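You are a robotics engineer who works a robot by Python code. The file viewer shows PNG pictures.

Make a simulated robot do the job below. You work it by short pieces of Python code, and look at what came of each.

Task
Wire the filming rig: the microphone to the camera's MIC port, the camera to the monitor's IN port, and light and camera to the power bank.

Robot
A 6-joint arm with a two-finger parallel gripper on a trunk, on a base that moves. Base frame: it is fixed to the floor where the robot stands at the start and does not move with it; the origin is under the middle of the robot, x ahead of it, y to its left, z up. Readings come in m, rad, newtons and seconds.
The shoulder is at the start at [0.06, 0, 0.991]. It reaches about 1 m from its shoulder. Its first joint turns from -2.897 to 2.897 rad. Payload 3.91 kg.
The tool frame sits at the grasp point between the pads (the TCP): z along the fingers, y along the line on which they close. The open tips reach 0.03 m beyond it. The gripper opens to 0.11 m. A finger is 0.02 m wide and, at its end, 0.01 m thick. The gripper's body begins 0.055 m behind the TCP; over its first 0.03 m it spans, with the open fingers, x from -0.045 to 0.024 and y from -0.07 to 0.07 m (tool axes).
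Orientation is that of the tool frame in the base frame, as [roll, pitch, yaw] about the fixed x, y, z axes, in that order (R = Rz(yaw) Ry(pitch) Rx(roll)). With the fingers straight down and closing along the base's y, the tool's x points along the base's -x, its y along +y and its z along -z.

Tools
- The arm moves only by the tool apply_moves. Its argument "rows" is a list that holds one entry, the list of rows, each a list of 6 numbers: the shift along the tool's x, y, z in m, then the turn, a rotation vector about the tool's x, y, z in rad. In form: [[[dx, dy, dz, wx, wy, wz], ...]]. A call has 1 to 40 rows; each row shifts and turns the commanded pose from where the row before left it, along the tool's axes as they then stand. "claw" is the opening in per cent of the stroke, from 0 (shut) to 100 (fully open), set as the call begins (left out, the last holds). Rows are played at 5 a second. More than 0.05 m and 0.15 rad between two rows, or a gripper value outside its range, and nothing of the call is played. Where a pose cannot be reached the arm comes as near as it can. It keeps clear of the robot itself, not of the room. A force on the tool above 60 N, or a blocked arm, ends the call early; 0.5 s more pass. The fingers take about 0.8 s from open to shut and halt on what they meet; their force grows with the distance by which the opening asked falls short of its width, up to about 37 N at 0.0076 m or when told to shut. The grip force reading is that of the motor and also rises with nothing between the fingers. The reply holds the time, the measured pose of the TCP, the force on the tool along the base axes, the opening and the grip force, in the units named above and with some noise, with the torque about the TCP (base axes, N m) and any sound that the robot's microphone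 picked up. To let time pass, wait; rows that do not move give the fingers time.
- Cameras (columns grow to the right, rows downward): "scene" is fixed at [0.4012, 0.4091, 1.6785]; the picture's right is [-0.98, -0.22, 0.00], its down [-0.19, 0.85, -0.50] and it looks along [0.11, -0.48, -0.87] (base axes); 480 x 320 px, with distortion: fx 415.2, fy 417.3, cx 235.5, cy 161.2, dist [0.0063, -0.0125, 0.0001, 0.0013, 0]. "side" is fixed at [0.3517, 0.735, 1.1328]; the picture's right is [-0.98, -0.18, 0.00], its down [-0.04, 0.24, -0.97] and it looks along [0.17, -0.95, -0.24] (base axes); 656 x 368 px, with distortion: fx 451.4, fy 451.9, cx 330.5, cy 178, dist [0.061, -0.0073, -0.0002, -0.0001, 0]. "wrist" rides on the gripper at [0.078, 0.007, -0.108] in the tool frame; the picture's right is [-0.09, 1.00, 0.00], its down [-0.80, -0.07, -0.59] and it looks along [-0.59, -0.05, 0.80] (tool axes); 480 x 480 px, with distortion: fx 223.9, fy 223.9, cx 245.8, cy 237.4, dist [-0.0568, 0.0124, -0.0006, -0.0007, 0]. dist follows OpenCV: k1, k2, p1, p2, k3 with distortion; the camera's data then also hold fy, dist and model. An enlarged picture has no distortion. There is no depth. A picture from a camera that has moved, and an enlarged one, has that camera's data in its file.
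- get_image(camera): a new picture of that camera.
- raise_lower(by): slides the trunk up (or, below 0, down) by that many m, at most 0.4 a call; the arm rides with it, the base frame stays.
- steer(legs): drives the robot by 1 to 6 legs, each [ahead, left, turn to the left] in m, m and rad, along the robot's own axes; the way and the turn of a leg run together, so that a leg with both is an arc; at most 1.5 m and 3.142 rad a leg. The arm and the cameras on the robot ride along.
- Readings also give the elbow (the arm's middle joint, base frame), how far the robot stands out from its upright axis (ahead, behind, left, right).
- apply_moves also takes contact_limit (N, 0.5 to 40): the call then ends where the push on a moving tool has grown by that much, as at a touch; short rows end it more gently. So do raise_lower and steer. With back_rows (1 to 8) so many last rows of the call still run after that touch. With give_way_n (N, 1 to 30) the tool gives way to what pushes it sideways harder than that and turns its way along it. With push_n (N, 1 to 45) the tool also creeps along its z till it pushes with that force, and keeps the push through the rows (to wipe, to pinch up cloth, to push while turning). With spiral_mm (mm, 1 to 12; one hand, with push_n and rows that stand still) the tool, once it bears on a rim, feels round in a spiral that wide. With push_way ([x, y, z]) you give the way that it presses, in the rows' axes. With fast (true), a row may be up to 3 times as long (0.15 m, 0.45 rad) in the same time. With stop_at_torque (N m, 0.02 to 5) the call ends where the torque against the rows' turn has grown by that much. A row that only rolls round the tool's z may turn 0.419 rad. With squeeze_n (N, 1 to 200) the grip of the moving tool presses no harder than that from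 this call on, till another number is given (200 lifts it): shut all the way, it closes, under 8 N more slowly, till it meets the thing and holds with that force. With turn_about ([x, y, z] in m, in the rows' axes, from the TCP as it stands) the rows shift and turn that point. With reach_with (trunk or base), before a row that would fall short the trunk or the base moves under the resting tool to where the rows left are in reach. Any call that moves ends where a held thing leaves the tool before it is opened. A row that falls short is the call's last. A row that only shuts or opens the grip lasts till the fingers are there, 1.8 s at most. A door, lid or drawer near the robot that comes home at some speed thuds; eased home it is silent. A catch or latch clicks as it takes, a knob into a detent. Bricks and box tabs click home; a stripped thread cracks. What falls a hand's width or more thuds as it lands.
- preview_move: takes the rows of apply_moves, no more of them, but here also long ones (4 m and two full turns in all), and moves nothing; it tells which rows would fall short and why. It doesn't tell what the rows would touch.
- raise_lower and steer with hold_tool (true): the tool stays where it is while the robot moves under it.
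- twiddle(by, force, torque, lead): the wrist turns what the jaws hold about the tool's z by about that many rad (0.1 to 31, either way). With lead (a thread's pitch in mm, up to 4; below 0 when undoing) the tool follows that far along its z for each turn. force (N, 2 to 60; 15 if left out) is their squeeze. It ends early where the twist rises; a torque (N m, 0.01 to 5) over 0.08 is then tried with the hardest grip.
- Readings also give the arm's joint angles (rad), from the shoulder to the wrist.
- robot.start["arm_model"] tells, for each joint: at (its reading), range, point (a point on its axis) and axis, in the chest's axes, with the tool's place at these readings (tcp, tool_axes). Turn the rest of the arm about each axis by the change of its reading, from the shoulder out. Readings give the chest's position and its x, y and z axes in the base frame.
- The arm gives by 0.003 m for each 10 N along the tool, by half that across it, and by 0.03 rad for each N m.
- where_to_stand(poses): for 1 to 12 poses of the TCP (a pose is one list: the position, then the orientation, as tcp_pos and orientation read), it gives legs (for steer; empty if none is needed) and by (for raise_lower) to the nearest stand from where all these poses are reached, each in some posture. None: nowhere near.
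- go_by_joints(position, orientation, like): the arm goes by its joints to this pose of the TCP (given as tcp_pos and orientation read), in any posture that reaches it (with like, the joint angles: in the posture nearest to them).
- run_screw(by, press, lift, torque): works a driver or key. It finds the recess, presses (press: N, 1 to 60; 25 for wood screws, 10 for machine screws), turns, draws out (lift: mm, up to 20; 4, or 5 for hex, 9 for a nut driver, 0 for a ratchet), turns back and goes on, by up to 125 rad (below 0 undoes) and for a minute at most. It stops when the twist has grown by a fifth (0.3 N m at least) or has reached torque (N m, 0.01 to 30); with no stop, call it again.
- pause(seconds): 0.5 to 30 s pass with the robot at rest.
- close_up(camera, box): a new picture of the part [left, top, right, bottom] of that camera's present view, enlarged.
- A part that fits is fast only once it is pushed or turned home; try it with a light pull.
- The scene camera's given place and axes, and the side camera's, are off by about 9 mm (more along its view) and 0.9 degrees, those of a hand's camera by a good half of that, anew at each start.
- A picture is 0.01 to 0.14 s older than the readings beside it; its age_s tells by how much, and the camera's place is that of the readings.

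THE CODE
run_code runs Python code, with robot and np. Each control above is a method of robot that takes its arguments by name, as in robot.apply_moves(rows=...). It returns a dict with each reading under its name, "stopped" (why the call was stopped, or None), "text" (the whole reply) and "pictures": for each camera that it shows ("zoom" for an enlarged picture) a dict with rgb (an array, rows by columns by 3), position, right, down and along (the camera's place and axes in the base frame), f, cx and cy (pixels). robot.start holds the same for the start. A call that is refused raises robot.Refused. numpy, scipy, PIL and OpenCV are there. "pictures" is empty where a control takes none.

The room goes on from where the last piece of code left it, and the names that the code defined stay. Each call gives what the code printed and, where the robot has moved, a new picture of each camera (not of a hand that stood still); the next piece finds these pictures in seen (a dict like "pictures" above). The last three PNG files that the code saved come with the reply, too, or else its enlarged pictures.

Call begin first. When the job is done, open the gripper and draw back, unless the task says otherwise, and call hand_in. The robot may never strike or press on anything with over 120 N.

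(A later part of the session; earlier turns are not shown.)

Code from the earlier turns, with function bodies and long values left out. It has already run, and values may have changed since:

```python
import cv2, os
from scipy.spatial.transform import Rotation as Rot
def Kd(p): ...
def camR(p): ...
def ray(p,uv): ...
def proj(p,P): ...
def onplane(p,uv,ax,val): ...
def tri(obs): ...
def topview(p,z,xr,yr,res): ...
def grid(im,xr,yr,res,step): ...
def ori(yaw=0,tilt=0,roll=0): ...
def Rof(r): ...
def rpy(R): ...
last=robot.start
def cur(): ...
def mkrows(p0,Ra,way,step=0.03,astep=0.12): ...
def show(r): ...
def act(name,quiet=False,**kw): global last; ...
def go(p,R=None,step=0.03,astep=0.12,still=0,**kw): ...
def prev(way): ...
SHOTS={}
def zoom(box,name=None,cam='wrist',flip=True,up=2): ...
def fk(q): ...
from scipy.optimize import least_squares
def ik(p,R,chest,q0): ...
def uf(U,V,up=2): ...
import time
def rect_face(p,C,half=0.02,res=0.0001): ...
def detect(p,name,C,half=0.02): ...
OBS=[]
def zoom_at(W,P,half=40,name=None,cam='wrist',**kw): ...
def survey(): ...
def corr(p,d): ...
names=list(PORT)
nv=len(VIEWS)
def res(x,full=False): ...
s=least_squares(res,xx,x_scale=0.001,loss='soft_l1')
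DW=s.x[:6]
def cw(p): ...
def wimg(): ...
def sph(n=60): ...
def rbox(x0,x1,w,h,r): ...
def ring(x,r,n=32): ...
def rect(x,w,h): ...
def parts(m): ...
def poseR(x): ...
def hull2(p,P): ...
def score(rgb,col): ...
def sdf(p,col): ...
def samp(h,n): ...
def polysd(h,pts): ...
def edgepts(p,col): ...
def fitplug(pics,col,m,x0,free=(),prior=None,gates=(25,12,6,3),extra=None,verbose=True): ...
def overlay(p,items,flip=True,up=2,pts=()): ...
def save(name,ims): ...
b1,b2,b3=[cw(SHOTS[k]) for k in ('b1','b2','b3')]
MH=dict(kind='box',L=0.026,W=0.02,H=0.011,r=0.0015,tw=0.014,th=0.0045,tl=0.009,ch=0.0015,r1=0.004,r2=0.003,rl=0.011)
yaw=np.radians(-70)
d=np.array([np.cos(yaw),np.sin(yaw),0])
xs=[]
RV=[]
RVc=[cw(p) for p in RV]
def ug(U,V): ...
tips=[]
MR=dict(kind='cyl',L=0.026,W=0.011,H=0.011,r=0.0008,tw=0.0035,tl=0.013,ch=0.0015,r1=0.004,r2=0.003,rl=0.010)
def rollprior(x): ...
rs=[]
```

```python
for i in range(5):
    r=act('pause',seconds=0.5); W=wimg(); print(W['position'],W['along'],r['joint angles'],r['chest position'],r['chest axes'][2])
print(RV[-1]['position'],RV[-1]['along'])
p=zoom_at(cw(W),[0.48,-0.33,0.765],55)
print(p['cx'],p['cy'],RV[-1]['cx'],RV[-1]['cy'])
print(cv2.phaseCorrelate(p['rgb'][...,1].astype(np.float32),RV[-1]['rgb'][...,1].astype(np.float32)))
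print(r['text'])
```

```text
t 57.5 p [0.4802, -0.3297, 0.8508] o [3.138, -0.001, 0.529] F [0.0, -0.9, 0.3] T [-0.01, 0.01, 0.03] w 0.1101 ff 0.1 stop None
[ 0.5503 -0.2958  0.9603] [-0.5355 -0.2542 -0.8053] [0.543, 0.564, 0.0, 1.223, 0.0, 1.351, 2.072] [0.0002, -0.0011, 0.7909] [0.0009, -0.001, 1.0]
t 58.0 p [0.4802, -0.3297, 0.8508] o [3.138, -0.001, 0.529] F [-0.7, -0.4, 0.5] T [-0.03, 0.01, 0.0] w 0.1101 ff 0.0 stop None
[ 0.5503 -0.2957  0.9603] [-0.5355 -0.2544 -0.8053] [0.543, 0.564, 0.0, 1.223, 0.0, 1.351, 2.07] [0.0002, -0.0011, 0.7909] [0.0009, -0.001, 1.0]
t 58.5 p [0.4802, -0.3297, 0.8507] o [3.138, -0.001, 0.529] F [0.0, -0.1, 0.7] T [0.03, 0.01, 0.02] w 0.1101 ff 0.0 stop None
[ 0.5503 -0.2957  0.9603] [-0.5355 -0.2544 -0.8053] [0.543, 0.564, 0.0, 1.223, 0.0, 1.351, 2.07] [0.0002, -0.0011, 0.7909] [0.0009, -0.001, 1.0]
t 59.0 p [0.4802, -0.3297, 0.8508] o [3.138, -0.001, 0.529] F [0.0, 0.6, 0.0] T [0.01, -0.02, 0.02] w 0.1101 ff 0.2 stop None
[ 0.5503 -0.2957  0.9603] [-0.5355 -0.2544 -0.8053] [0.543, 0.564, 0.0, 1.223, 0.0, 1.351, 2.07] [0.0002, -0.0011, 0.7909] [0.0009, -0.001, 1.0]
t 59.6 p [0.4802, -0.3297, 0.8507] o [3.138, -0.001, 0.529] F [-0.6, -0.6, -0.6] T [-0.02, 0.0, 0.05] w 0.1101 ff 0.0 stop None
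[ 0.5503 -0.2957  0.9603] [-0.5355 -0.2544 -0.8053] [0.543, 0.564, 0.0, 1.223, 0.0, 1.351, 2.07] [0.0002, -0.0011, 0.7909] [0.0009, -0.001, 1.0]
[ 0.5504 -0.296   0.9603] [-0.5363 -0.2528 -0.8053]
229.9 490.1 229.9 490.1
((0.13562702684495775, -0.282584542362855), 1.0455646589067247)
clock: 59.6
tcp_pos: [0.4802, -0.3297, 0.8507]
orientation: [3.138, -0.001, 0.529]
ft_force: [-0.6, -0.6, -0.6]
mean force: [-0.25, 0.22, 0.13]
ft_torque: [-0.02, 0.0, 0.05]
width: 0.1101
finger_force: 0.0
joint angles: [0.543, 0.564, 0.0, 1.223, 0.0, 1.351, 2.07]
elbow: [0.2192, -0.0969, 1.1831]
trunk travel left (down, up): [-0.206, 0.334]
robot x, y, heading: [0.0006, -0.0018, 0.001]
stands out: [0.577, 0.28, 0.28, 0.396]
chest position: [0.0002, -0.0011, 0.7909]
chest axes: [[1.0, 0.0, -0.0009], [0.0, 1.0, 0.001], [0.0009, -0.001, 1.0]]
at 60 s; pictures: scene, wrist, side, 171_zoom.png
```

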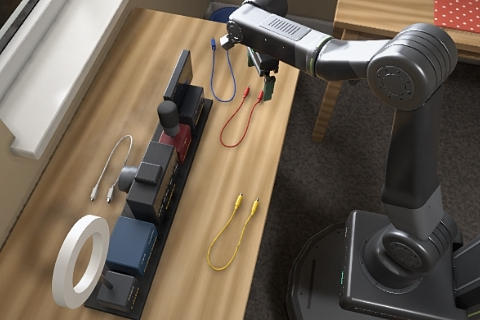

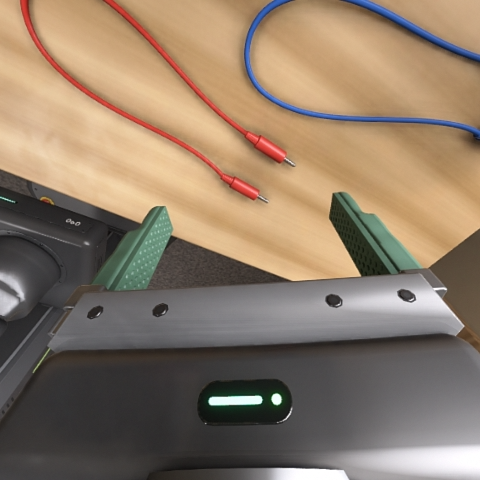

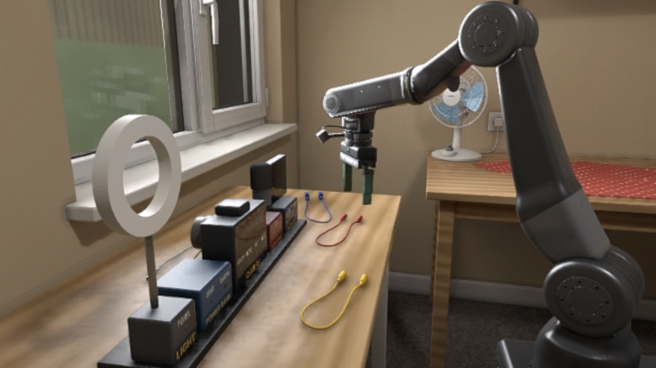

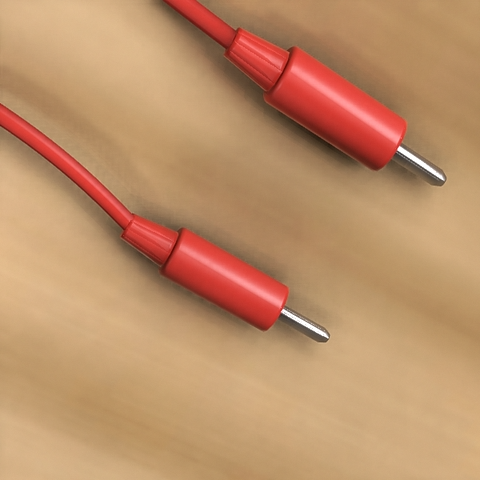

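```python
MH.update(L=0.026,W=0.021,H=0.0105)
BV=[SHOTS[k] for k in ('b1','b2','b3')]
ER=[edgepts(p,'red')[::3] for p in RV]; EB=[edgepts(p,'blue')[::3] for p in BV]
def unpack(x):
    d=x[:6]; P=x[6:36].reshape(-1,3); k=36
    V=x[k:k+6*(nv+7)].reshape(-1,6); k+=6*(nv+7)
    zt=x[k]; pl=x[k+1:k+13].reshape(4,3); dm=x[k+13:]
    mr=dict(MR,L=dm[0],W=dm[1]); mh=dict(MH,L=dm[2],W=dm[3],H=dm[4])
    poses=[np.r_[a[:2],zt+mr['W']/2,a[2],0,0] for a in pl[:2]]+[np.r_[a[:2],zt+mh['W']/2,a[2],0,np.pi/2] for a in pl[2:]]
    return d,P,V,zt,poses,mr,mh
def sds(x,EE):
    d,P,V,zt,poses,mr,mh=unpack(x); out=[]
    pr,ph=parts(mr),parts(mh)
    for i,(p,e) in enumerate(zip(RV+BV,EE)):
        q=corr(corr(p,d),V[nv+i]); ps=poses[:2] if i<4 else poses[2:]; pp=pr if i<4 else ph
        out.append(np.min([polysd(hull2(q,a@poseR(xp).T+xp[:3]),e) for xp in ps for a in pp[:2]],0))
    return out
def res2(x,EE):
    d,P,V,zt,poses,mr,mh=unpack(x)
    o=[(proj(corr(corr(p,d),V[v]),P[names.index(n)])[0]-uv)/0.4 for v,n,p,uv in OBS]
    o+= [a/2 for a in sds(x,EE)]
    return np.r_[np.concatenate(o),d[:3]/0.005,d[3:]/0.01,(V[:,:3]/0.0005).ravel(),(V[:,3:]/0.0015).ravel()]
x=np.r_[s.x,np.zeros(42),0.7595,0.5095,-0.348,np.radians(-92),0.4698,-0.3435,np.radians(-94),0.648,-0.4965,np.radians(-70),0.6105,-0.5105,np.radians(-70),0.026,0.011,0.026,0.021,0.0105]
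t0=time.time()
for gate in (14,6,3):
    EE=[e[np.abs(a)<gate] for e,a in zip(ER+EB,sds(x,ER+EB))]
    so=least_squares(res2,x,args=(EE,),x_scale=0.001,loss='soft_l1',max_nfev=6); x=so.x; print(time.time()-t0)
XB=x
d,P,V,zt,poses,mr,mh=unpack(x)
print(d,zt,x[-5:]);print(P);print(V*1000);print(np.array(poses))
save('fit',[overlay(corr(corr(p,d),V[nv+i]),[(a,mr) for a in poses[:2]] if i<4 else [(a,mh) for a in poses[2:]],up=1) for i,p in enumerate(RV+BV) if i in (1,2,4,6)])
```

```text
18.745762586593628
52.53430652618408
85.58982920646667
[-0.0014 -0.0042  0.0042  0.0025 -0.0034  0.0003] 0.7517697150935488 [0.0272 0.0113 0.0261 0.0211 0.0109]
[[ 0.6126 -0.2451  0.8029]
 [ 0.614  -0.2013  0.8029]
 [ 0.6191 -0.0346  0.8028]
 [ 0.6201  0.0014  0.8029]
 [ 0.6212  0.0374  0.8029]
 [ 0.6223  0.0734  0.8029]
 [ 0.624   0.1354  0.8029]
 [ 0.6255  0.1834  0.8029]
 [ 0.628   0.2549  0.8027]
 [ 0.6168 -0.1105  0.8028]]
[[ 0.9394 -0.137   0.1785  0.1841 -0.0471 -1.0067]
 [ 0.4982  0.2173 -0.0873 -0.5407  0.7502  0.1718]
 [-0.2037  1.1889 -0.2062 -0.7839 -0.2133  0.8065]
 [-0.8788  0.5694  0.6355 -0.7386  0.603  -0.0328]
 [-0.2909 -0.0507 -0.3753  0.2656  1.2439  0.5001]
 [-0.5507 -0.1154 -0.3288  0.2842 -0.016  -0.547 ]
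 [ 1.5491  0.2712  0.0183 -0.5303  1.9132 -0.1003]
 [-0.1519  0.0749  1.1627 -0.5684 -1.2463  0.1846]
 [-1.3719 -0.0909  0.4792 -0.4987 -1.4157 -1.038 ]
 [ 0.6772 -0.1195 -0.2359  0.1977  0.8169 -0.6881]
 [ 0.8767 -0.3014  1.1595  0.5515  0.0802  1.6633]
 [-0.222   1.2578  0.0928 -1.158  -0.0674 -0.5637]
 [ 0.6994 -0.2596 -0.2135  0.9592  0.8172  0.5179]
 [-0.6821 -0.3584 -0.122   1.4905 -0.6778 -1.1614]
 [ 0.8536 -0.2084 -0.2648  0.9588  0.1599 -1.8528]
 [ 0.0416  0.5374 -0.1339  0.068   0.028   4.7965]
 [-0.082  -0.6948  0.0533  0.5561 -0.0028 -0.5063]
 [-0.0909  0.0309 -0.138   0.2662 -1.0359  0.5912]
 [-0.5264  1.0737 -0.7384 -0.3125 -1.2545 -0.4913]]
[[ 0.5108 -0.3487  0.7574 -1.6943  0.      0.    ]
 [ 0.4692 -0.344   0.7574 -1.6801  0.      0.    ]
 [ 0.6494 -0.4972  0.7623 -1.2304  0.      1.5708]
 [ 0.6106 -0.5114  0.7623 -1.2261  0.      1.5708]]
at 60 s; pictures: fit.png
```

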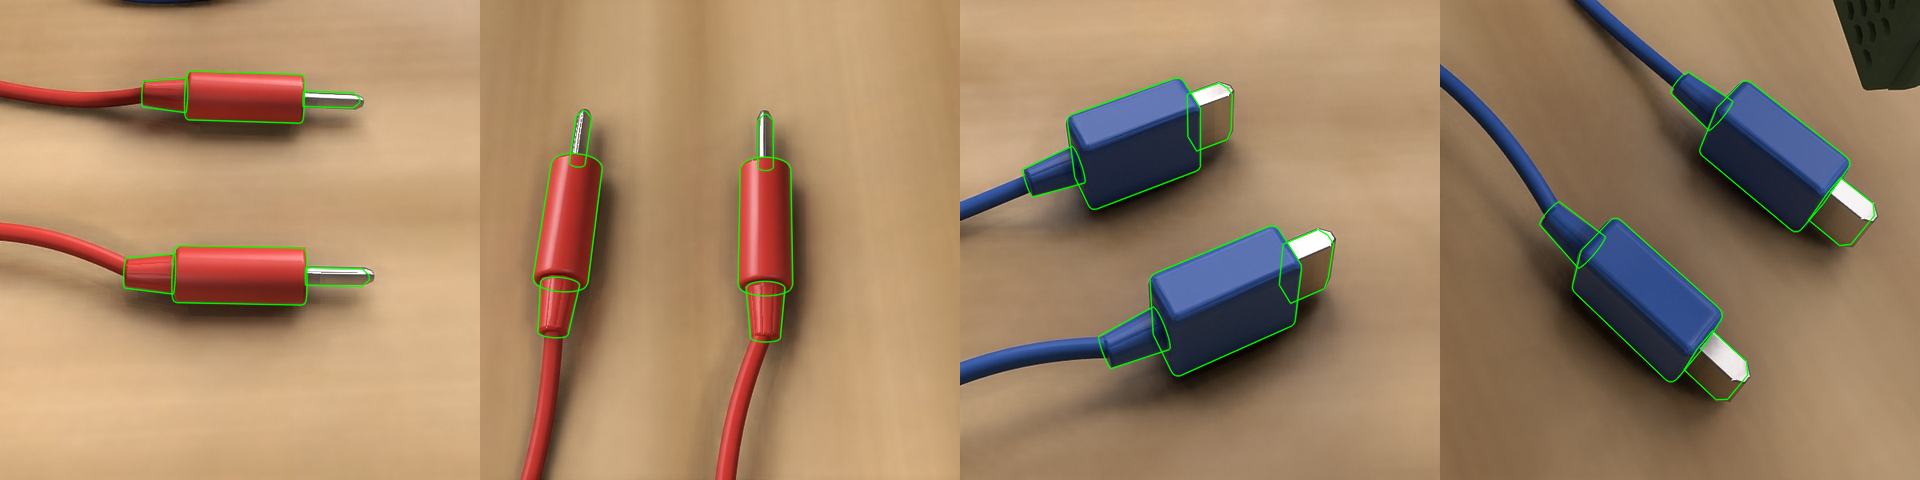

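```python
DW1=DW.copy(); DW=XB[:6].copy()
go([0.48,-0.20,0.86],ori(0,0),still=2)
FV=[]
for c in (100,60,25,0):
    act('apply_moves',rows=[[[0.]*6]*4],claw=c,squeeze_n=15)
    W=wimg(); w=last['width']
    p0,Ra=cur()
    pr=[]
    for sgn in (-1,1):
        pr.append(zoom_at(cw(W),p0+Ra@np.array([0,sgn*w/2,0.022]),40))
    FV.append((w,pr))
save('fing',[np.vstack([p['rgb'] for p in pr]) for w,pr in FV])
Sd=robot.get_image(camera='side')['pictures']['side']
p=zoom_at(Sd,cur()[0]+[0.01,0,0.03],55,'sd',cam='side')
```

```text
t 65.0 p [0.4802, -0.1998, 0.8579] o [-3.139, -0.005, 3.14] F [-0.1, 0.4, 1.0] T [-0.02, -0.04, 0.0] w 0.1101 ff 0.1 stop None
t 65.9 p [0.4802, -0.1998, 0.8578] o [-3.137, -0.003, 3.14] F [0.4, 0.2, 0.0] T [0.01, -0.01, 0.01] w 0.1101 ff 0.1 stop None
t 68.9 p [0.4803, -0.2002, 0.8578] o [3.139, -0.004, -3.142] F [0.7, 0.4, 0.0] T [0.03, -0.03, -0.01] w 0.0662 ff 0.1 stop None
t 72.3 p [0.4807, -0.1999, 0.8563] o [3.141, -0.005, 3.139] F [0.1, -0.1, 0.6] T [0.0, 0.01, 0.01] w 0.0288 ff 0.0 stop None
t 74.5 p [0.481, -0.1999, 0.8568] o [-3.14, -0.002, 3.14] F [0.0, 0.1, -0.9] T [0.01, -0.03, 0.0] w 0.0 ff 23.4 stop None
at 75 s; pictures: scene, wrist, side, fing.png, sd.png
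```

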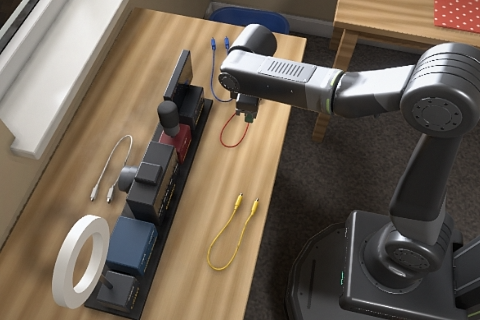

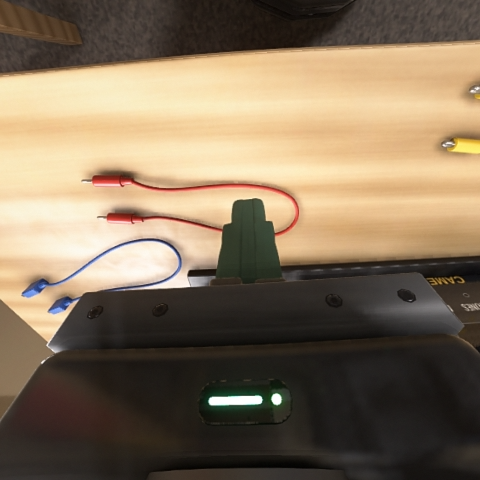

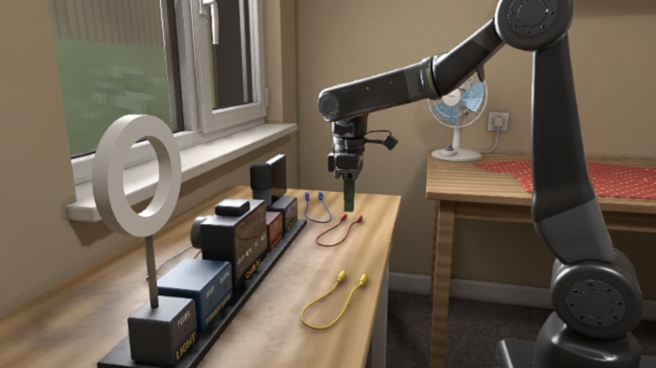

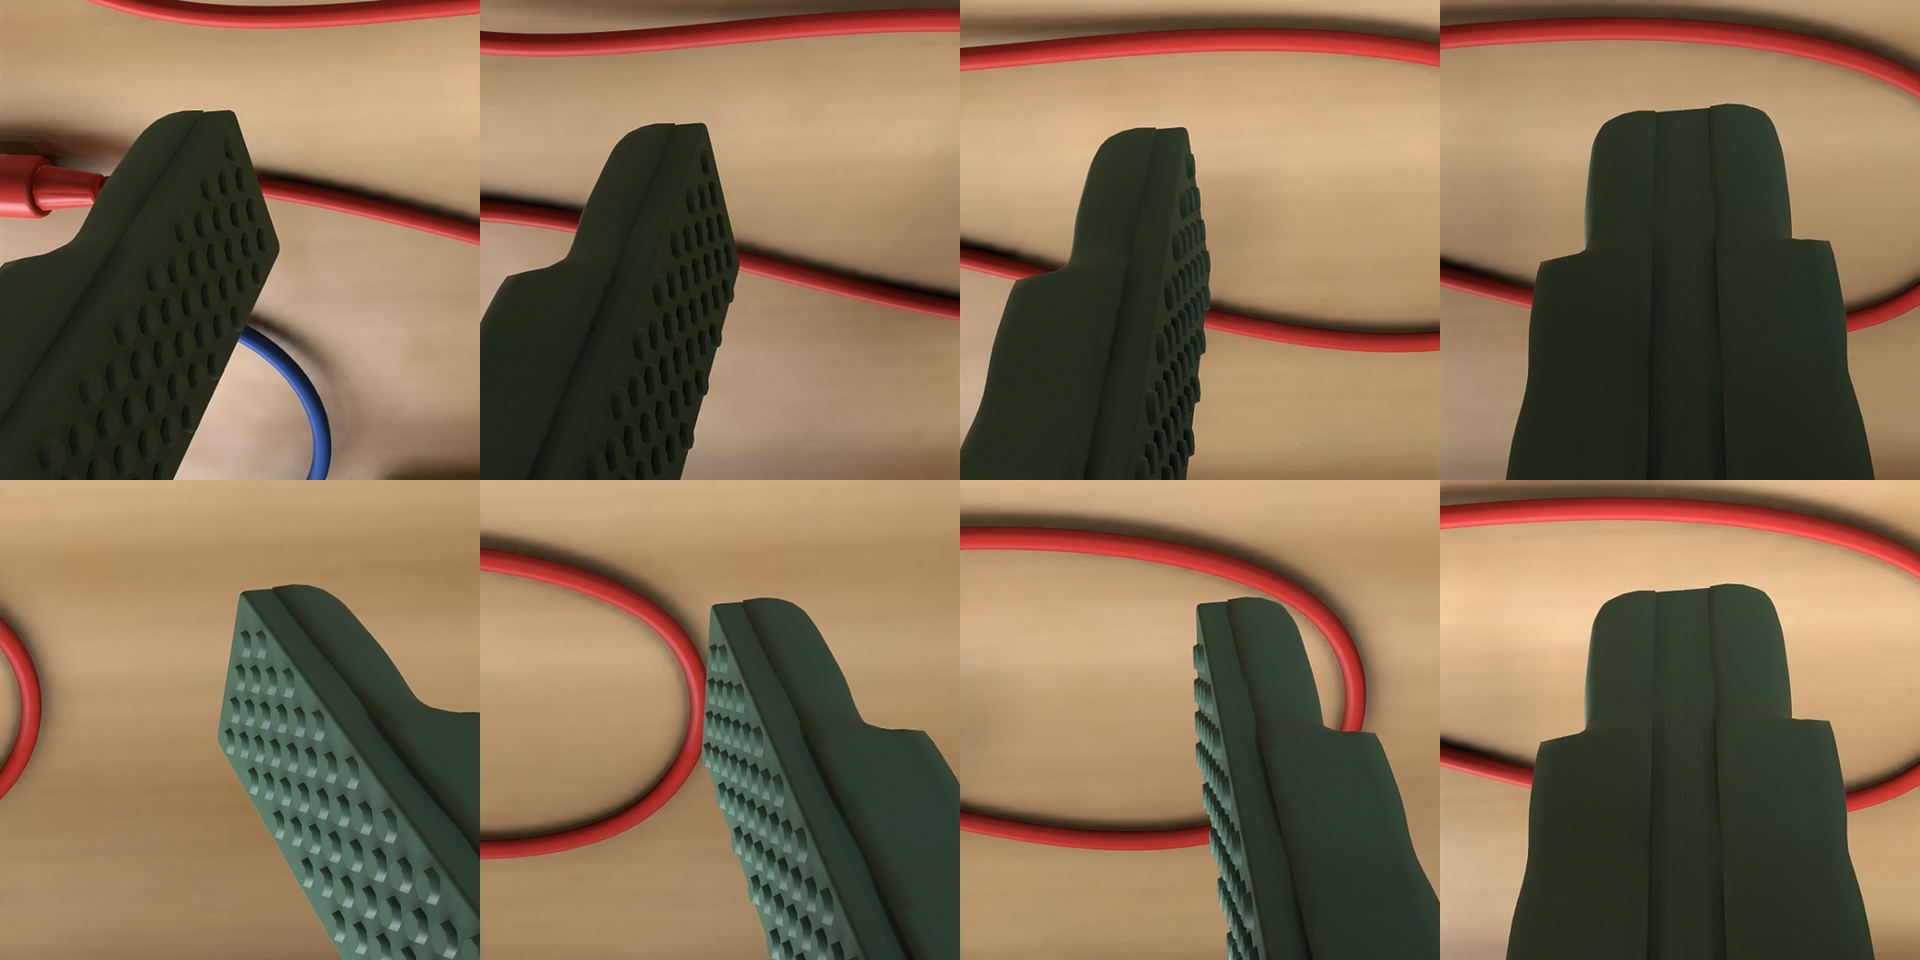

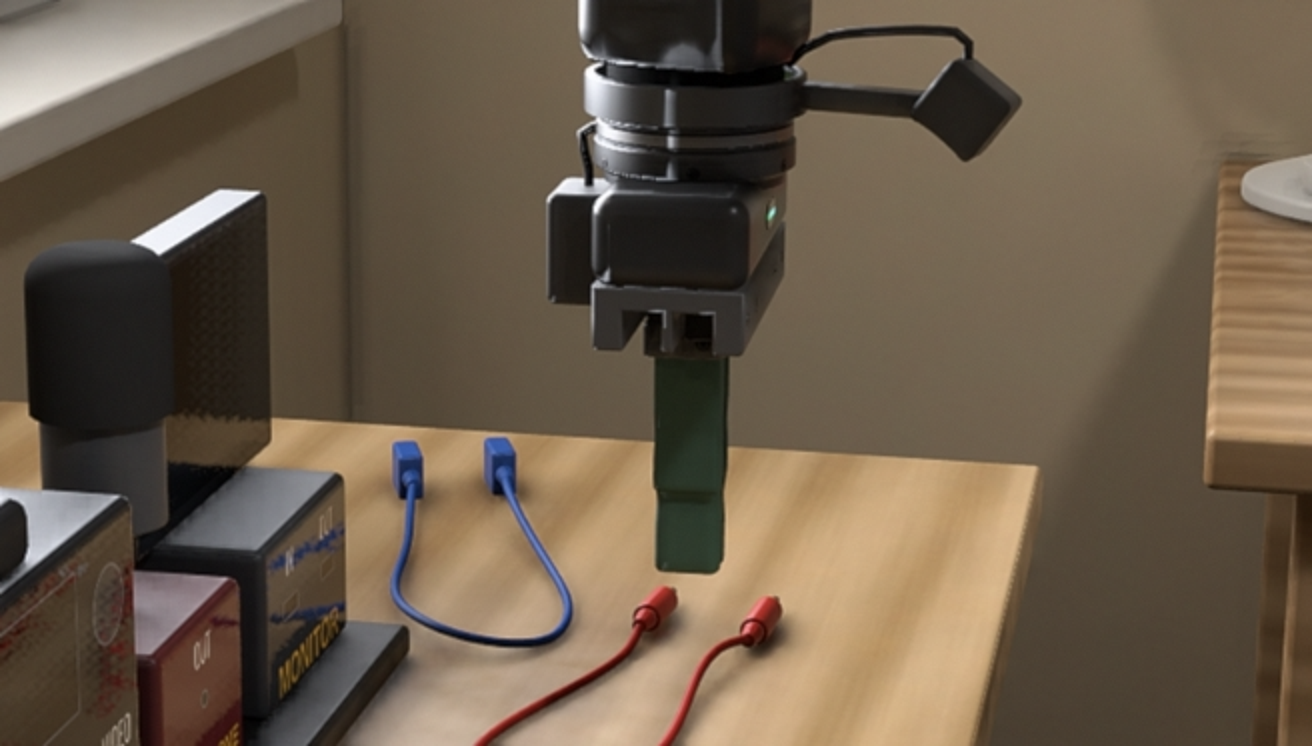

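```python
def intool(p,dy=0):
    q=dict(p); p0,Ra=p['tcp']
    q['position']=Ra.T@(np.array(p['position'])-p0)-[0,dy,0]
    for k in ('right','down','along'): q[k]=Ra.T@np.array(p[k])
    return q
near=[[(233,111),(241,112)],[(225,124),(232,124)],[(227,128),(238,124)]]
far=[[(279,248),(219,260)],[(259,265),(224,278)]]
for D in (DW1,DW):
  for pts in (near,far):
    o=[(intool(corr(FV[i][1][j],D),(-1,1)[j]*FV[i][0]/2),pts[i][j]) for i in range(len(pts)) for j in (0,1)]
    print(tri(o), tri(o[::2])[0], tri(o[1::2])[0])
go([0.52,-0.07,0.86],ori(0,0))
go([0.52,-0.07,0.803],ori(0,0),still=2)
r=go([0.52,-0.07,0.775],ori(0,0),step=0.001,contact_limit=3); print(r['text'])
r=act('pause',seconds=0.6); print(r['mean force'])
```

```text
(array([ 0.0097, -0.    ,  0.0276]), array([0.0013, 0.001 , 0.0007, 0.0006, 0.001 , 0.0009])) [ 0.0071 -0.0017  0.0327] [0.0094 0.0003 0.0283]
(array([-0.0091, -0.    ,  0.0277]), array([0.0012, 0.0008, 0.0008, 0.0013])) [-0.0145 -0.0033  0.0367] [-0.005  -0.002   0.0209]
(array([0.0123, 0.    , 0.0281]), array([0.0014, 0.0008, 0.0007, 0.0006, 0.0009, 0.0009])) [ 0.0098 -0.0016  0.0331] [0.0118 0.0004 0.0289]
(array([-0.0065, -0.    ,  0.0283]), array([0.0013, 0.0007, 0.0007, 0.0013])) [-0.0117 -0.0032  0.0371] [-0.0026 -0.0019  0.0216]
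t 76.0 p [0.5216, -0.0676, 0.8609] o [-3.138, -0.002, 3.14] F [0.1, 0.3, -0.4] T [-0.01, -0.02, 0.03] w 0.0 ff 22.8 stop None
t 76.8 p [0.5196, -0.0719, 0.8021] o [3.142, 0.003, 3.141] F [0.3, -0.2, 0.8] T [0.0, -0.01, 0.02] w 0.0 ff 23.8 stop None
t 80.5 p [0.5173, -0.0716, 0.7905] o [3.142, 0.005, 3.141] F [0.7, -1.0, -0.3] T [0.01, 0.03, -0.02] w 0.0 ff 23.7 stop stopped in row 16: the force on the tool changed by as much as was asked; the commanded pose now lies on the row's line, as far along as the tool got
clock: 80.5
tcp_pos: [0.5173, -0.0716, 0.7905]
orientation: [3.142, 0.005, 3.141]
ft_force: [0.7, -1.0, -0.3]
ft_torque: [0.01, 0.03, -0.02]
width: 0.0
finger_force: 23.7
joint angles: [0.014, 0.48, 0.0, 1.536, 0.0, 1.121, -0.012]
elbow: [0.2149, -0.0018, 1.1987]
joints allow a turn about the tool's z of: [2.967, -2.967]
trunk travel left (down, up): [-0.207, 0.333]
robot x, y, heading: [0.0006, -0.0018, 0.001]
stands out: [0.563, 0.28, 0.28, 0.28]
chest position: [0.001, -0.0004, 0.7918]
chest axes: [[1.0, 0.0, -0.001], [0.0, 1.0, 0.0001], [0.001, -0.0001, 1.0]]
stopped in row 16: the force on the tool changed by as much as was asked; the commanded pose now lies on the row's line, as far along as the tool got
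t 81.0 p [0.5186, -0.0705, 0.79] o [3.142, 0.005, 3.141] F [-0.3, 0.4, 0.5] T [0.01, -0.02, -0.01] w 0.0 ff 23.2 stop None
[-0.24, -0.29, 0.39]
at 81 s; pictures: scene, wrist, side
```

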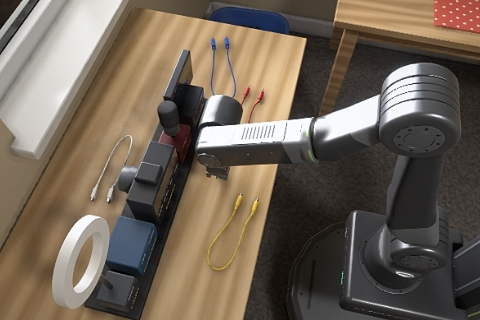

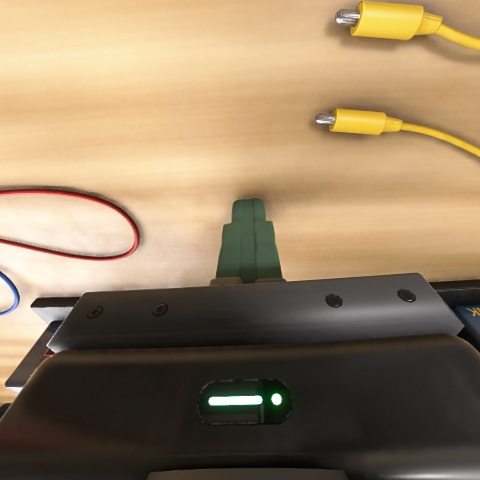

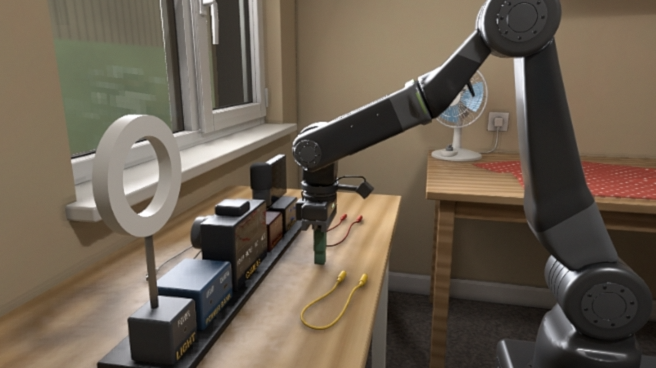

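```python
DW=DW1.copy(); ZT=0.7597
def rel(d,w=(0,0,0),n=1,still=2,**kw):
    p0,Ra=cur()
    rows=[[float(a) for a in np.r_[Ra.T@np.array(d,float)/n,Ra.T@np.array(w,float)/n]]]*n+[[0.]*6]*still
    return act('apply_moves',rows=[rows],**kw)
r=rel([0,0,-0.001],still=4); print(r.get('mean force'))
r=rel([0,0,-0.001],still=4); print(r.get('mean force'))
rel([0,0,0.04],n=3)
def settle(p,R,tol=0.0004,n=5,gain=0.7,**kw):
    for i in range(n):
        p0,Ra=cur(); e=np.array(p)-p0; w=Rot.from_matrix(R@Ra.T).as_rotvec()
        if np.abs(e).max()<tol and np.abs(w).max()<0.006: break
        rel(e*gain,w*gain,still=3,quiet=True,**kw)
    p0,Ra=cur(); print('settled',i,'err mm',((p0-p)*1000).round(1),'deg',np.degrees(Rot.from_matrix(Ra@R.T).as_rotvec()).round(2))
for i in range(4): rel([0,0.0005,0],still=3)
for i in range(4): rel([0,-0.0005,0],still=3)
for i in range(3): rel([0,0,0.0005],still=3)
for i in range(3): rel([0,0,-0.0005],still=3)
settle(np.array([0.52,-0.07,0.83]),ori(0,0))
```

```text
t 82.1 p [0.5186, -0.0705, 0.79] o [3.142, 0.005, 3.141] F [0.3, 0.3, 0.2] T [0.02, 0.0, -0.02] w 0.0 ff 23.3 stop None
[0.16, -0.14, 0.74]
t 83.2 p [0.5186, -0.0704, 0.79] o [3.141, 0.005, -3.139] F [0.8, -1.3, 3.4] T [-0.05, 0.01, 0.01] w 0.0 ff 23.6 stop None
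[0.93, -1.57, 3.95]
t 84.4 p [0.5194, -0.0691, 0.8271] o [3.141, 0.003, -3.139] F [-1.0, -0.5, 0.3] T [-0.01, 0.04, -0.02] w 0.0 ff 23.4 stop None
t 85.3 p [0.5194, -0.0692, 0.8269] o [3.141, 0.003, -3.141] F [-0.8, 0.2, -0.5] T [-0.04, -0.02, 0.01] w 0.0 ff 23.9 stop None
t 86.2 p [0.5191, -0.0692, 0.8281] o [3.141, 0.003, -3.141] F [0.2, -0.1, 0.8] T [0.03, -0.01, -0.01] w 0.0 ff 23.8 stop None
t 87.1 p [0.5192, -0.0692, 0.828] o [3.139, 0.003, -3.141] F [0.4, 0.6, 0.0] T [0.0, 0.03, 0.01] w 0.0 ff 23.5 stop None
t 88.0 p [0.5184, -0.068, 0.8296] o [3.141, 0.003, -3.141] F [-0.6, 0.2, -0.4] T [0.03, 0.03, -0.02] w 0.0 ff 23.9 stop None
t 88.9 p [0.5184, -0.068, 0.8296] o [3.141, 0.003, -3.139] F [-0.6, 0.0, 0.6] T [0.01, 0.01, -0.03] w 0.0 ff 23.1 stop None
t 89.8 p [0.5188, -0.0699, 0.8268] o [3.139, 0.003, -3.139] F [0.1, -0.6, 0.5] T [0.01, 0.0, 0.01] w 0.0 ff 23.9 stop None
t 90.7 p [0.5185, -0.0703, 0.8273] o [3.141, 0.003, -3.141] F [-0.2, 0.7, -0.2] T [0.0, -0.01, 0.0] w 0.0 ff 23.6 stop None
t 91.6 p [0.519, -0.0697, 0.8274] o [3.139, 0.003, -3.139] F [0.1, -0.4, 0.4] T [-0.01, -0.01, 0.01] w 0.0 ff 23.7 stop None
t 92.6 p [0.5188, -0.07, 0.8278] o [3.139, 0.003, -3.139] F [-1.2, 0.5, -0.2] T [0.0, -0.01, -0.05] w 0.0 ff 23.8 stop None
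t 93.5 p [0.5191, -0.0705, 0.8279] o [3.141, 0.003, -3.139] F [0.2, 0.4, 0.2] T [0.02, -0.01, -0.02] w 0.0 ff 23.4 stop None
t 94.4 p [0.5198, -0.07, 0.8295] o [3.141, 0.003, -3.141] F [0.0, 0.3, -0.1] T [0.04, 0.0, -0.01] w 0.0 ff 23.6 stop None
t 95.3 p [0.5201, -0.0689, 0.8286] o [3.141, 0.003, -3.141] F [0.5, -0.6, 1.1] T [0.0, 0.0, 0.04] w 0.0 ff 23.7 stop None
t 96.2 p [0.52, -0.0689, 0.8288] o [3.139, 0.003, -3.141] F [-0.7, 0.4, -0.6] T [-0.01, 0.02, -0.02] w 0.0 ff 23.0 stop None
t 97.1 p [0.52, -0.0689, 0.8288] o [3.141, 0.003, -3.139] F [0.4, -0.2, -0.2] T [-0.01, 0.03, 0.0] w 0.0 ff 23.7 stop None
settled 4 err mm [ 0.  -0.3 -0.4] deg [ 0.09 -0.06  0.03]
at 102 s; pictures: scene, wrist, side
```

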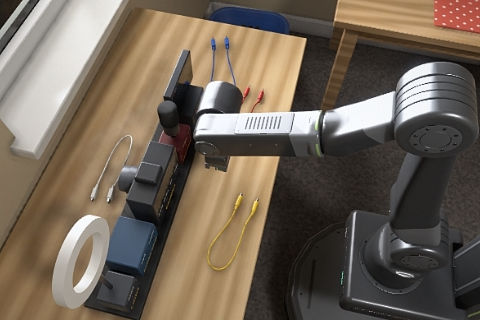

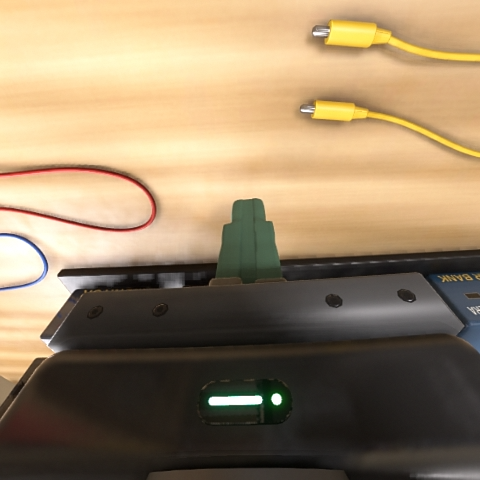

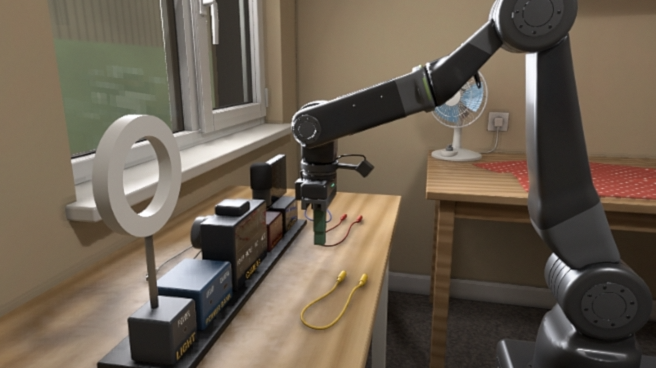

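```python
TILT=25
def grasp_pose(x,back=0.0125,clear=0.0008,tilt=None,roll=0):
    tilt=TILT if tilt is None else tilt
    yaw=x[3]; d=np.array([np.cos(yaw),np.sin(yaw),0]); R=ori(np.degrees(yaw),tilt,roll)
    c=np.array(x[:3])-back*d; c[2]=ZT+clear+0.0095*abs(np.sin(np.radians(tilt)))
    return c-0.03*R[:,2],R
def tableprior(h,roll=0):
    return lambda x: np.array([(x[2]-ZT-h)/0.00002,x[4]*300,(x[5]-roll)*300])
def fit_on_table(x0,col,m,h,roll=0,half=40,gates=(25,12,6,3),name='fit',free=()):
    W=wimg(); x0=np.array(x0,float)
    p=cw(zoom_at(cw(W),x0[:3]-0.012*poseR(x0)[:,0],half))
    x0[2]=ZT+h
    x,mm=fitplug([p],col,m,x0,prior=tableprior(h,roll),gates=gates,free=free)
    save(name,[overlay(p,[(x,mm)],up=2)])
    return x,mm,p
MR.update(L=0.026,W=0.011)
xA=np.array([0.510,-0.348,ZT+0.0055,np.radians(-97),0,0])
pg,Rg=grasp_pose(xA)
prev([(pg+[0,0,0.06],Rg),(pg,Rg)])
go(pg+[0,0,0.06],Rg,claw=27)
go(pg+[0,0,0.022],Rg,still=3); print(last['joint angles'])
xA,mm,p=fit_on_table(xA,'red',MR,0.0055,free=('L','W'))
```

```text
every row is in reach
t 105.1 p [0.5127, -0.3252, 0.8531] o [3.139, 0.44, 1.441] F [-0.1, 0.3, 0.4] T [0.04, -0.01, -0.03] w 0.0301 ff 0.1 stop None
t 106.1 p [0.5126, -0.3213, 0.8142] o [-3.138, 0.431, 1.453] F [-0.5, -0.3, 0.4] T [0.0, -0.03, 0.01] w 0.0301 ff 0.1 stop None
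[0.361, 0.597, 0.0, 1.426, -0.483, 1.063, 1.555]
pos [ 0.5091 -0.3509  0.7652] ypr [-96.3   5.5  -0. ] n [279] med 0.36 {'L': np.float64(28.46), 'W': np.float64(10.66)}
at 106 s; pictures: scene, wrist, side, fit.png
```

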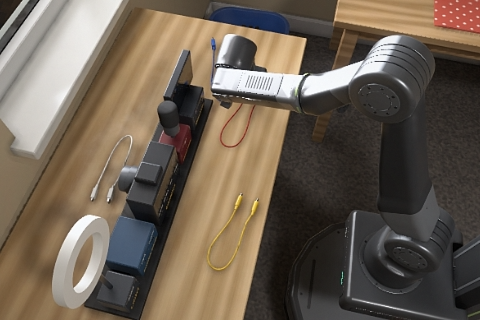

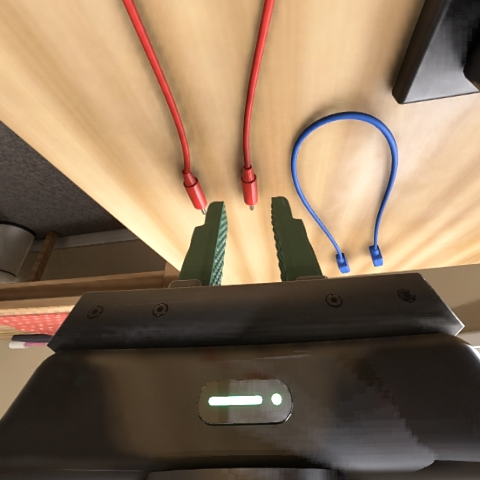

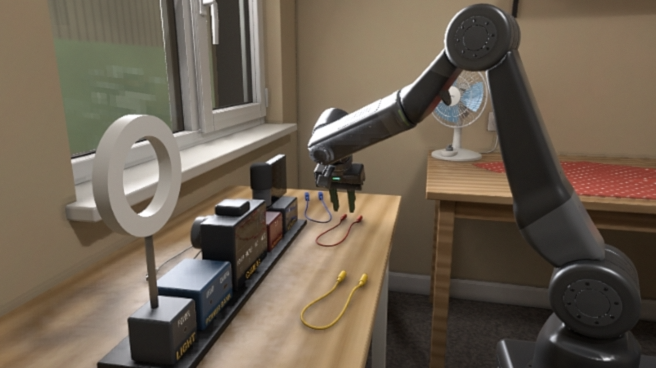

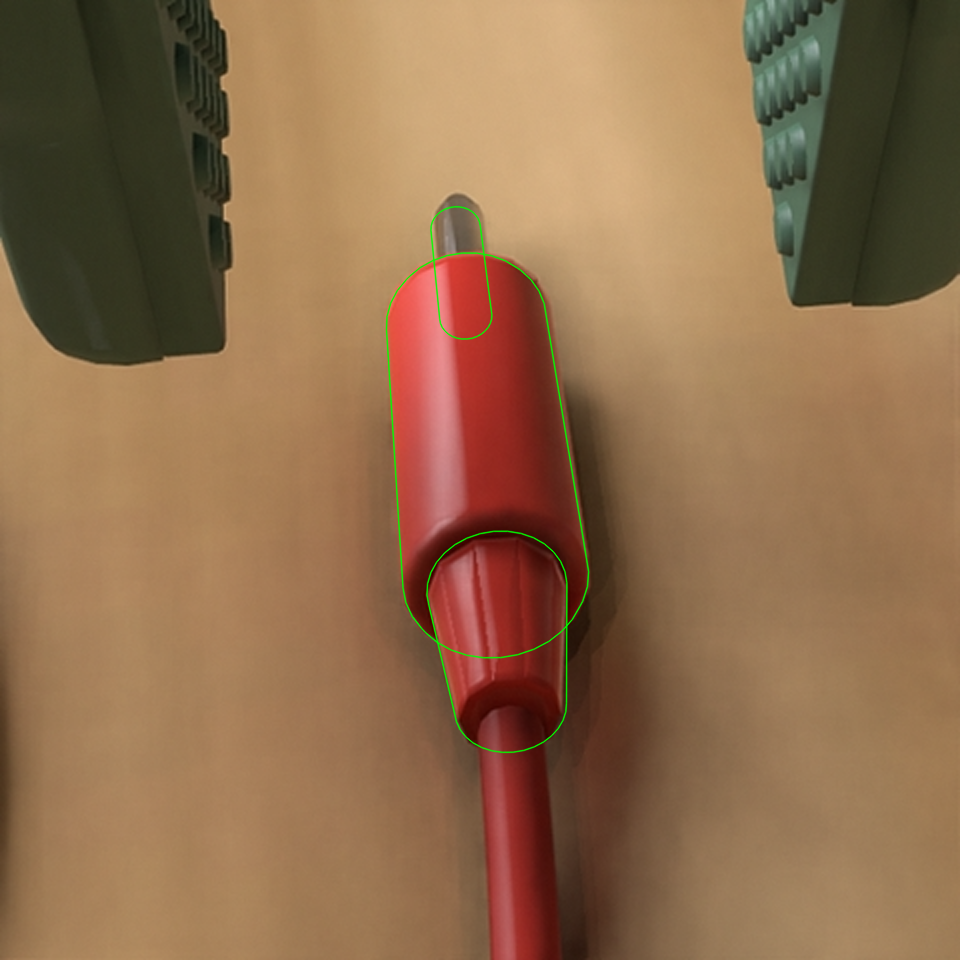

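```python
def fitplug(pics,col,m,x0,free=(),var=(0,1,2,3,4,5),gates=(25,12,6,3),extra=None,verbose=True,E=None,tf=None):
    m=dict(m); E=E or [edgepts(p,col)[::2] for p in pics]; var=list(var); x0=np.array(x0,float)
    z=np.r_[x0[var],[m[k] for k in free]]; sc=np.r_[np.array([1e-3]*3+[0.05]*3)[var],[1e-3]*len(free)]
    def full(z):
        x=x0.copy(); x[var]=z[:len(var)]; mm=dict(m); mm.update(zip(free,z[len(var):])); return x,mm
    def sd_all(z,p,pts):
        x,mm=full(z); b,rl,tg=parts(mm); R=poseR(x)
        return np.minimum(polysd(hull2(p,b@R.T+x[:3]),pts),polysd(hull2(p,rl@R.T+x[:3]),pts))
    for gate in gates:
        sel=[e[np.abs(sd_all(z,p,e))<gate] if len(e) else e for p,e in zip(pics,E)]; fs=max(gate/4,0.7)
        def f(z):
            o=np.concatenate([sd_all(z,p,e) for p,e in zip(pics,sel) if len(e)])
            o=np.sign(o)*fs*np.sqrt(np.log1p((o/fs)**2))
            return o if extra is None else np.r_[o,extra(*full(z))]
        so=least_squares(f,z,x_scale=sc,max_nfev=30); z=so.x
    x,m=full(z)
    if verbose: print('pos',x[:3],'ypr',np.degrees(x[3:6]).round(1),'n',[len(e) for e in sel],'med',np.median(np.abs(so.fun)).round(2),{k:round(float(m[k])*1000,2) for k in free})
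    return x,m
def fit_on_table(x0,col,m,h,half=40,gates=(25,12,6,3),name='fit',free=(),var=(0,1,3),up=2):
    W=wimg(); x0=np.array(x0,float); x0[2]=ZT+h
    p=cw(zoom_at(cw(W),x0[:3]-0.012*poseR(x0)[:,0],half))
    x,mm=fitplug([p],col,m,x0,var=var,gates=gates,free=free)
    save(name,[overlay(p,[(x,mm)],up=up)])
    return x,mm,p
for q in RV:
    for x0_ in ([0.510,-0.348,ZT+0.0055,np.radians(-97),0,0],[0.4695,-0.343,ZT+0.0055,np.radians(-96),0,0]):
        fitplug([cw(q)],'red',MR,x0_,var=(0,1,3),free=('L','W','r1','r2'),gates=(12,6,3))
for q in BV:
    for x0_ in ([0.648,-0.4965,ZT+0.0105,np.radians(-70),0,np.pi/2],[0.6105,-0.5105,ZT+0.0105,np.radians(-70),0,np.pi/2]):
        fitplug([cw(q)],'blue',MH,x0_,var=(0,1,3),free=('L','W','H'),gates=(20,12,6,3))
xA[4]=0
xA,mm=fitplug([p],'red',MR,xA,var=(0,1,3))
```

```text
pos [ 0.5105 -0.3481  0.7652] ypr [-97.2   0.    0. ] n [178] med 0.11 {'L': 26.32, 'W': 10.89, 'r1': 3.87, 'r2': 2.66}
pos [ 0.4704 -0.3439  0.7652] ypr [-95.8   0.    0. ] n [185] med 0.13 {'L': 26.08, 'W': 10.67, 'r1': 3.86, 'r2': 2.67}
pos [ 0.509  -0.3469  0.7652] ypr [-99.9   0.    0. ] n [172] med 0.56 {'L': 26.32, 'W': 9.81, 'r1': 3.89, 'r2': 2.64}
pos [ 0.47   -0.3424  0.7652] ypr [-96.4   0.    0. ] n [213] med 0.28 {'L': 25.6, 'W': 11.12, 'r1': 3.85, 'r2': 2.6}
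pos [ 0.509  -0.3482  0.7652] ypr [-97.   0.   0.] n [205] med 0.17 {'L': 26.11, 'W': 10.87, 'r1': 3.9, 'r2': 2.66}
pos [ 0.4691 -0.3437  0.7652] ypr [-95.7   0.    0. ] n [207] med 0.22 {'L': 26.26, 'W': 10.68, 'r1': 3.82, 'r2': 2.7}
pos [ 0.5106 -0.3476  0.7652] ypr [-96.   0.   0.] n [198] med 0.15 {'L': 26.32, 'W': 10.84, 'r1': 3.91, 'r2': 2.71}
pos [ 0.4704 -0.343   0.7652] ypr [-95.8   0.    0. ] n [183] med 0.09 {'L': 26.22, 'W': 10.68, 'r1': 3.84, 'r2': 2.66}
pos [ 0.6472 -0.4966  0.7702] ypr [-70.1   0.   90. ] n [232] med 0.27 {'L': 25.22, 'W': 20.64, 'H': 10.14}
pos [ 0.6098 -0.5103  0.7702] ypr [-69.9   0.   90. ] n [254] med 0.24 {'L': 25.23, 'W': 21.07, 'H': 10.28}
pos [ 0.648  -0.4956  0.7702] ypr [-70.3   0.   90. ] n [228] med 0.37 {'L': 23.54, 'W': 23.88, 'H': 10.19}
pos [ 0.6113 -0.5101  0.7702] ypr [-69.6   0.   90. ] n [257] med 0.27 {'L': 24.8, 'W': 20.48, 'H': 10.56}
pos [ 0.6451 -0.4966  0.7702] ypr [-69.9   0.   90. ] n [196] med 0.31 {'L': 25.07, 'W': 19.93, 'H': 10.61}
pos [ 0.6081 -0.5102  0.7702] ypr [-69.6   0.   90. ] n [199] med 0.33 {'L': 24.92, 'W': 21.81, 'H': 9.94}
pos [ 0.5091 -0.3511  0.7652] ypr [-95.7   0.   -0. ] n [259] med 0.61 {}
at 106 s; pictures: none, as the robot has not moved
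```

```python
MR.update(r1=0.0039,r2=0.0027); MH.update(L=0.025,W=0.021,H=0.0105)
xA=np.array([0.5093,-0.349,ZT+0.0055,np.radians(-96.5),0,0])
pg,Rg=grasp_pose(xA)
go(pg+[0,0,0.004],Rg,step=0.004,still=2)
settle(pg+[0,0,0.0002],Rg,tol=0.0006); show(last)
xA2,mm,p=fit_on_table(xA,'red',MR,0.0055)
def rel_tool(x):
    p0,Ra=cur(); Rp=Ra.T@poseR(x)
    print('plug in tool',(Ra.T@(x[:3]-p0)*1000).round(1),'axis',Rp[:,0].round(3),'tilt',round(np.degrees(np.arctan2(Rp[2,0],-Rp[0,0])),1))
rel_tool(xA2)
```

```text
t 107.6 p [0.5124, -0.3246, 0.7951] o [-3.139, 0.438, 1.462] F [0.3, -0.1, -0.4] T [0.01, -0.02, -0.02] w 0.0301 ff 0.0 stop None
settled 4 err mm [0.6 0.7 0.4] deg [-0.11  0.41  0.14]
t 112.1 p [0.5128, -0.3233, 0.7923] o [-3.134, 0.439, 1.463] F [0.0, 0.7, -1.0] T [0.02, 0.01, -0.01] w 0.0301 ff 0.0 stop None
pos [ 0.5102 -0.3482  0.7652] ypr [-97.   0.   0.] n [211] med 0.52 {}
plug in tool [-11.1   0.4  35.2] axis [-0.905 -0.011  0.425] tilt 25.2
at 112 s; pictures: scene, wrist, side, fit.png
```

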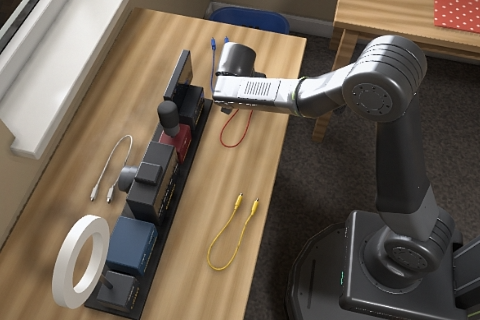

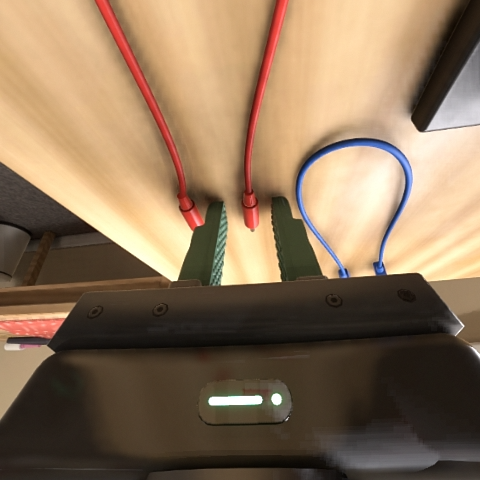

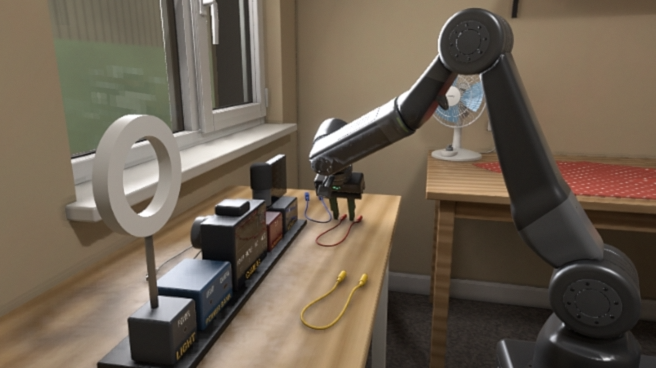

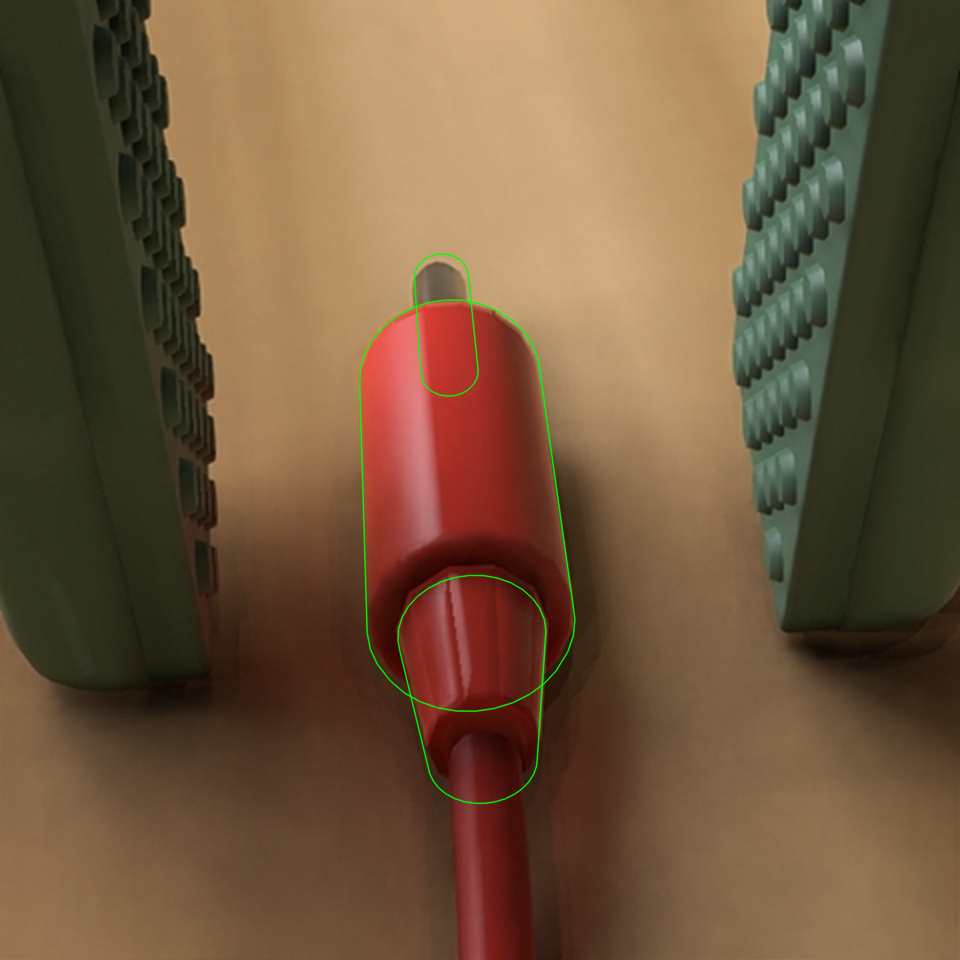

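```python
def grip(n1=7,n2=35):
    act('apply_moves',rows=[[[0.]*6]*3],claw=0,squeeze_n=n1)
    act('apply_moves',rows=[[[0.]*6]*3],claw=0,squeeze_n=n2)
grip()
W=wimg(); pa=cw(zoom_at(cw(W),cur()[0]+cur()[1]@[0,0,0.03],40))
rel([0,0,0.03],n=4,still=3)
W=wimg(); pb=cw(zoom_at(cw(W),cur()[0]+cur()[1]@[0,0,0.03],40))
save('g',[pa['rgb'][::-1,::-1],pb['rgb'][::-1,::-1]])
```

```text
t 114.7 p [0.5122, -0.3233, 0.792] o [-3.138, 0.437, 1.461] F [-0.1, 0.7, -0.4] T [0.04, 0.01, 0.02] w 0.0098 ff 15.1 stop None
t 115.4 p [0.5121, -0.3228, 0.793] o [-3.138, 0.437, 1.461] F [0.0, -0.1, -0.2] T [-0.01, -0.01, -0.02] w 0.0094 ff 35.5 stop None
t 116.9 p [0.5119, -0.3233, 0.8224] o [-3.138, 0.437, 1.461] F [0.2, 0.5, -0.2] T [-0.03, 0.01, -0.02] w 0.0094 ff 36.0 stop None
at 117 s; pictures: scene, wrist, side, g.png
```

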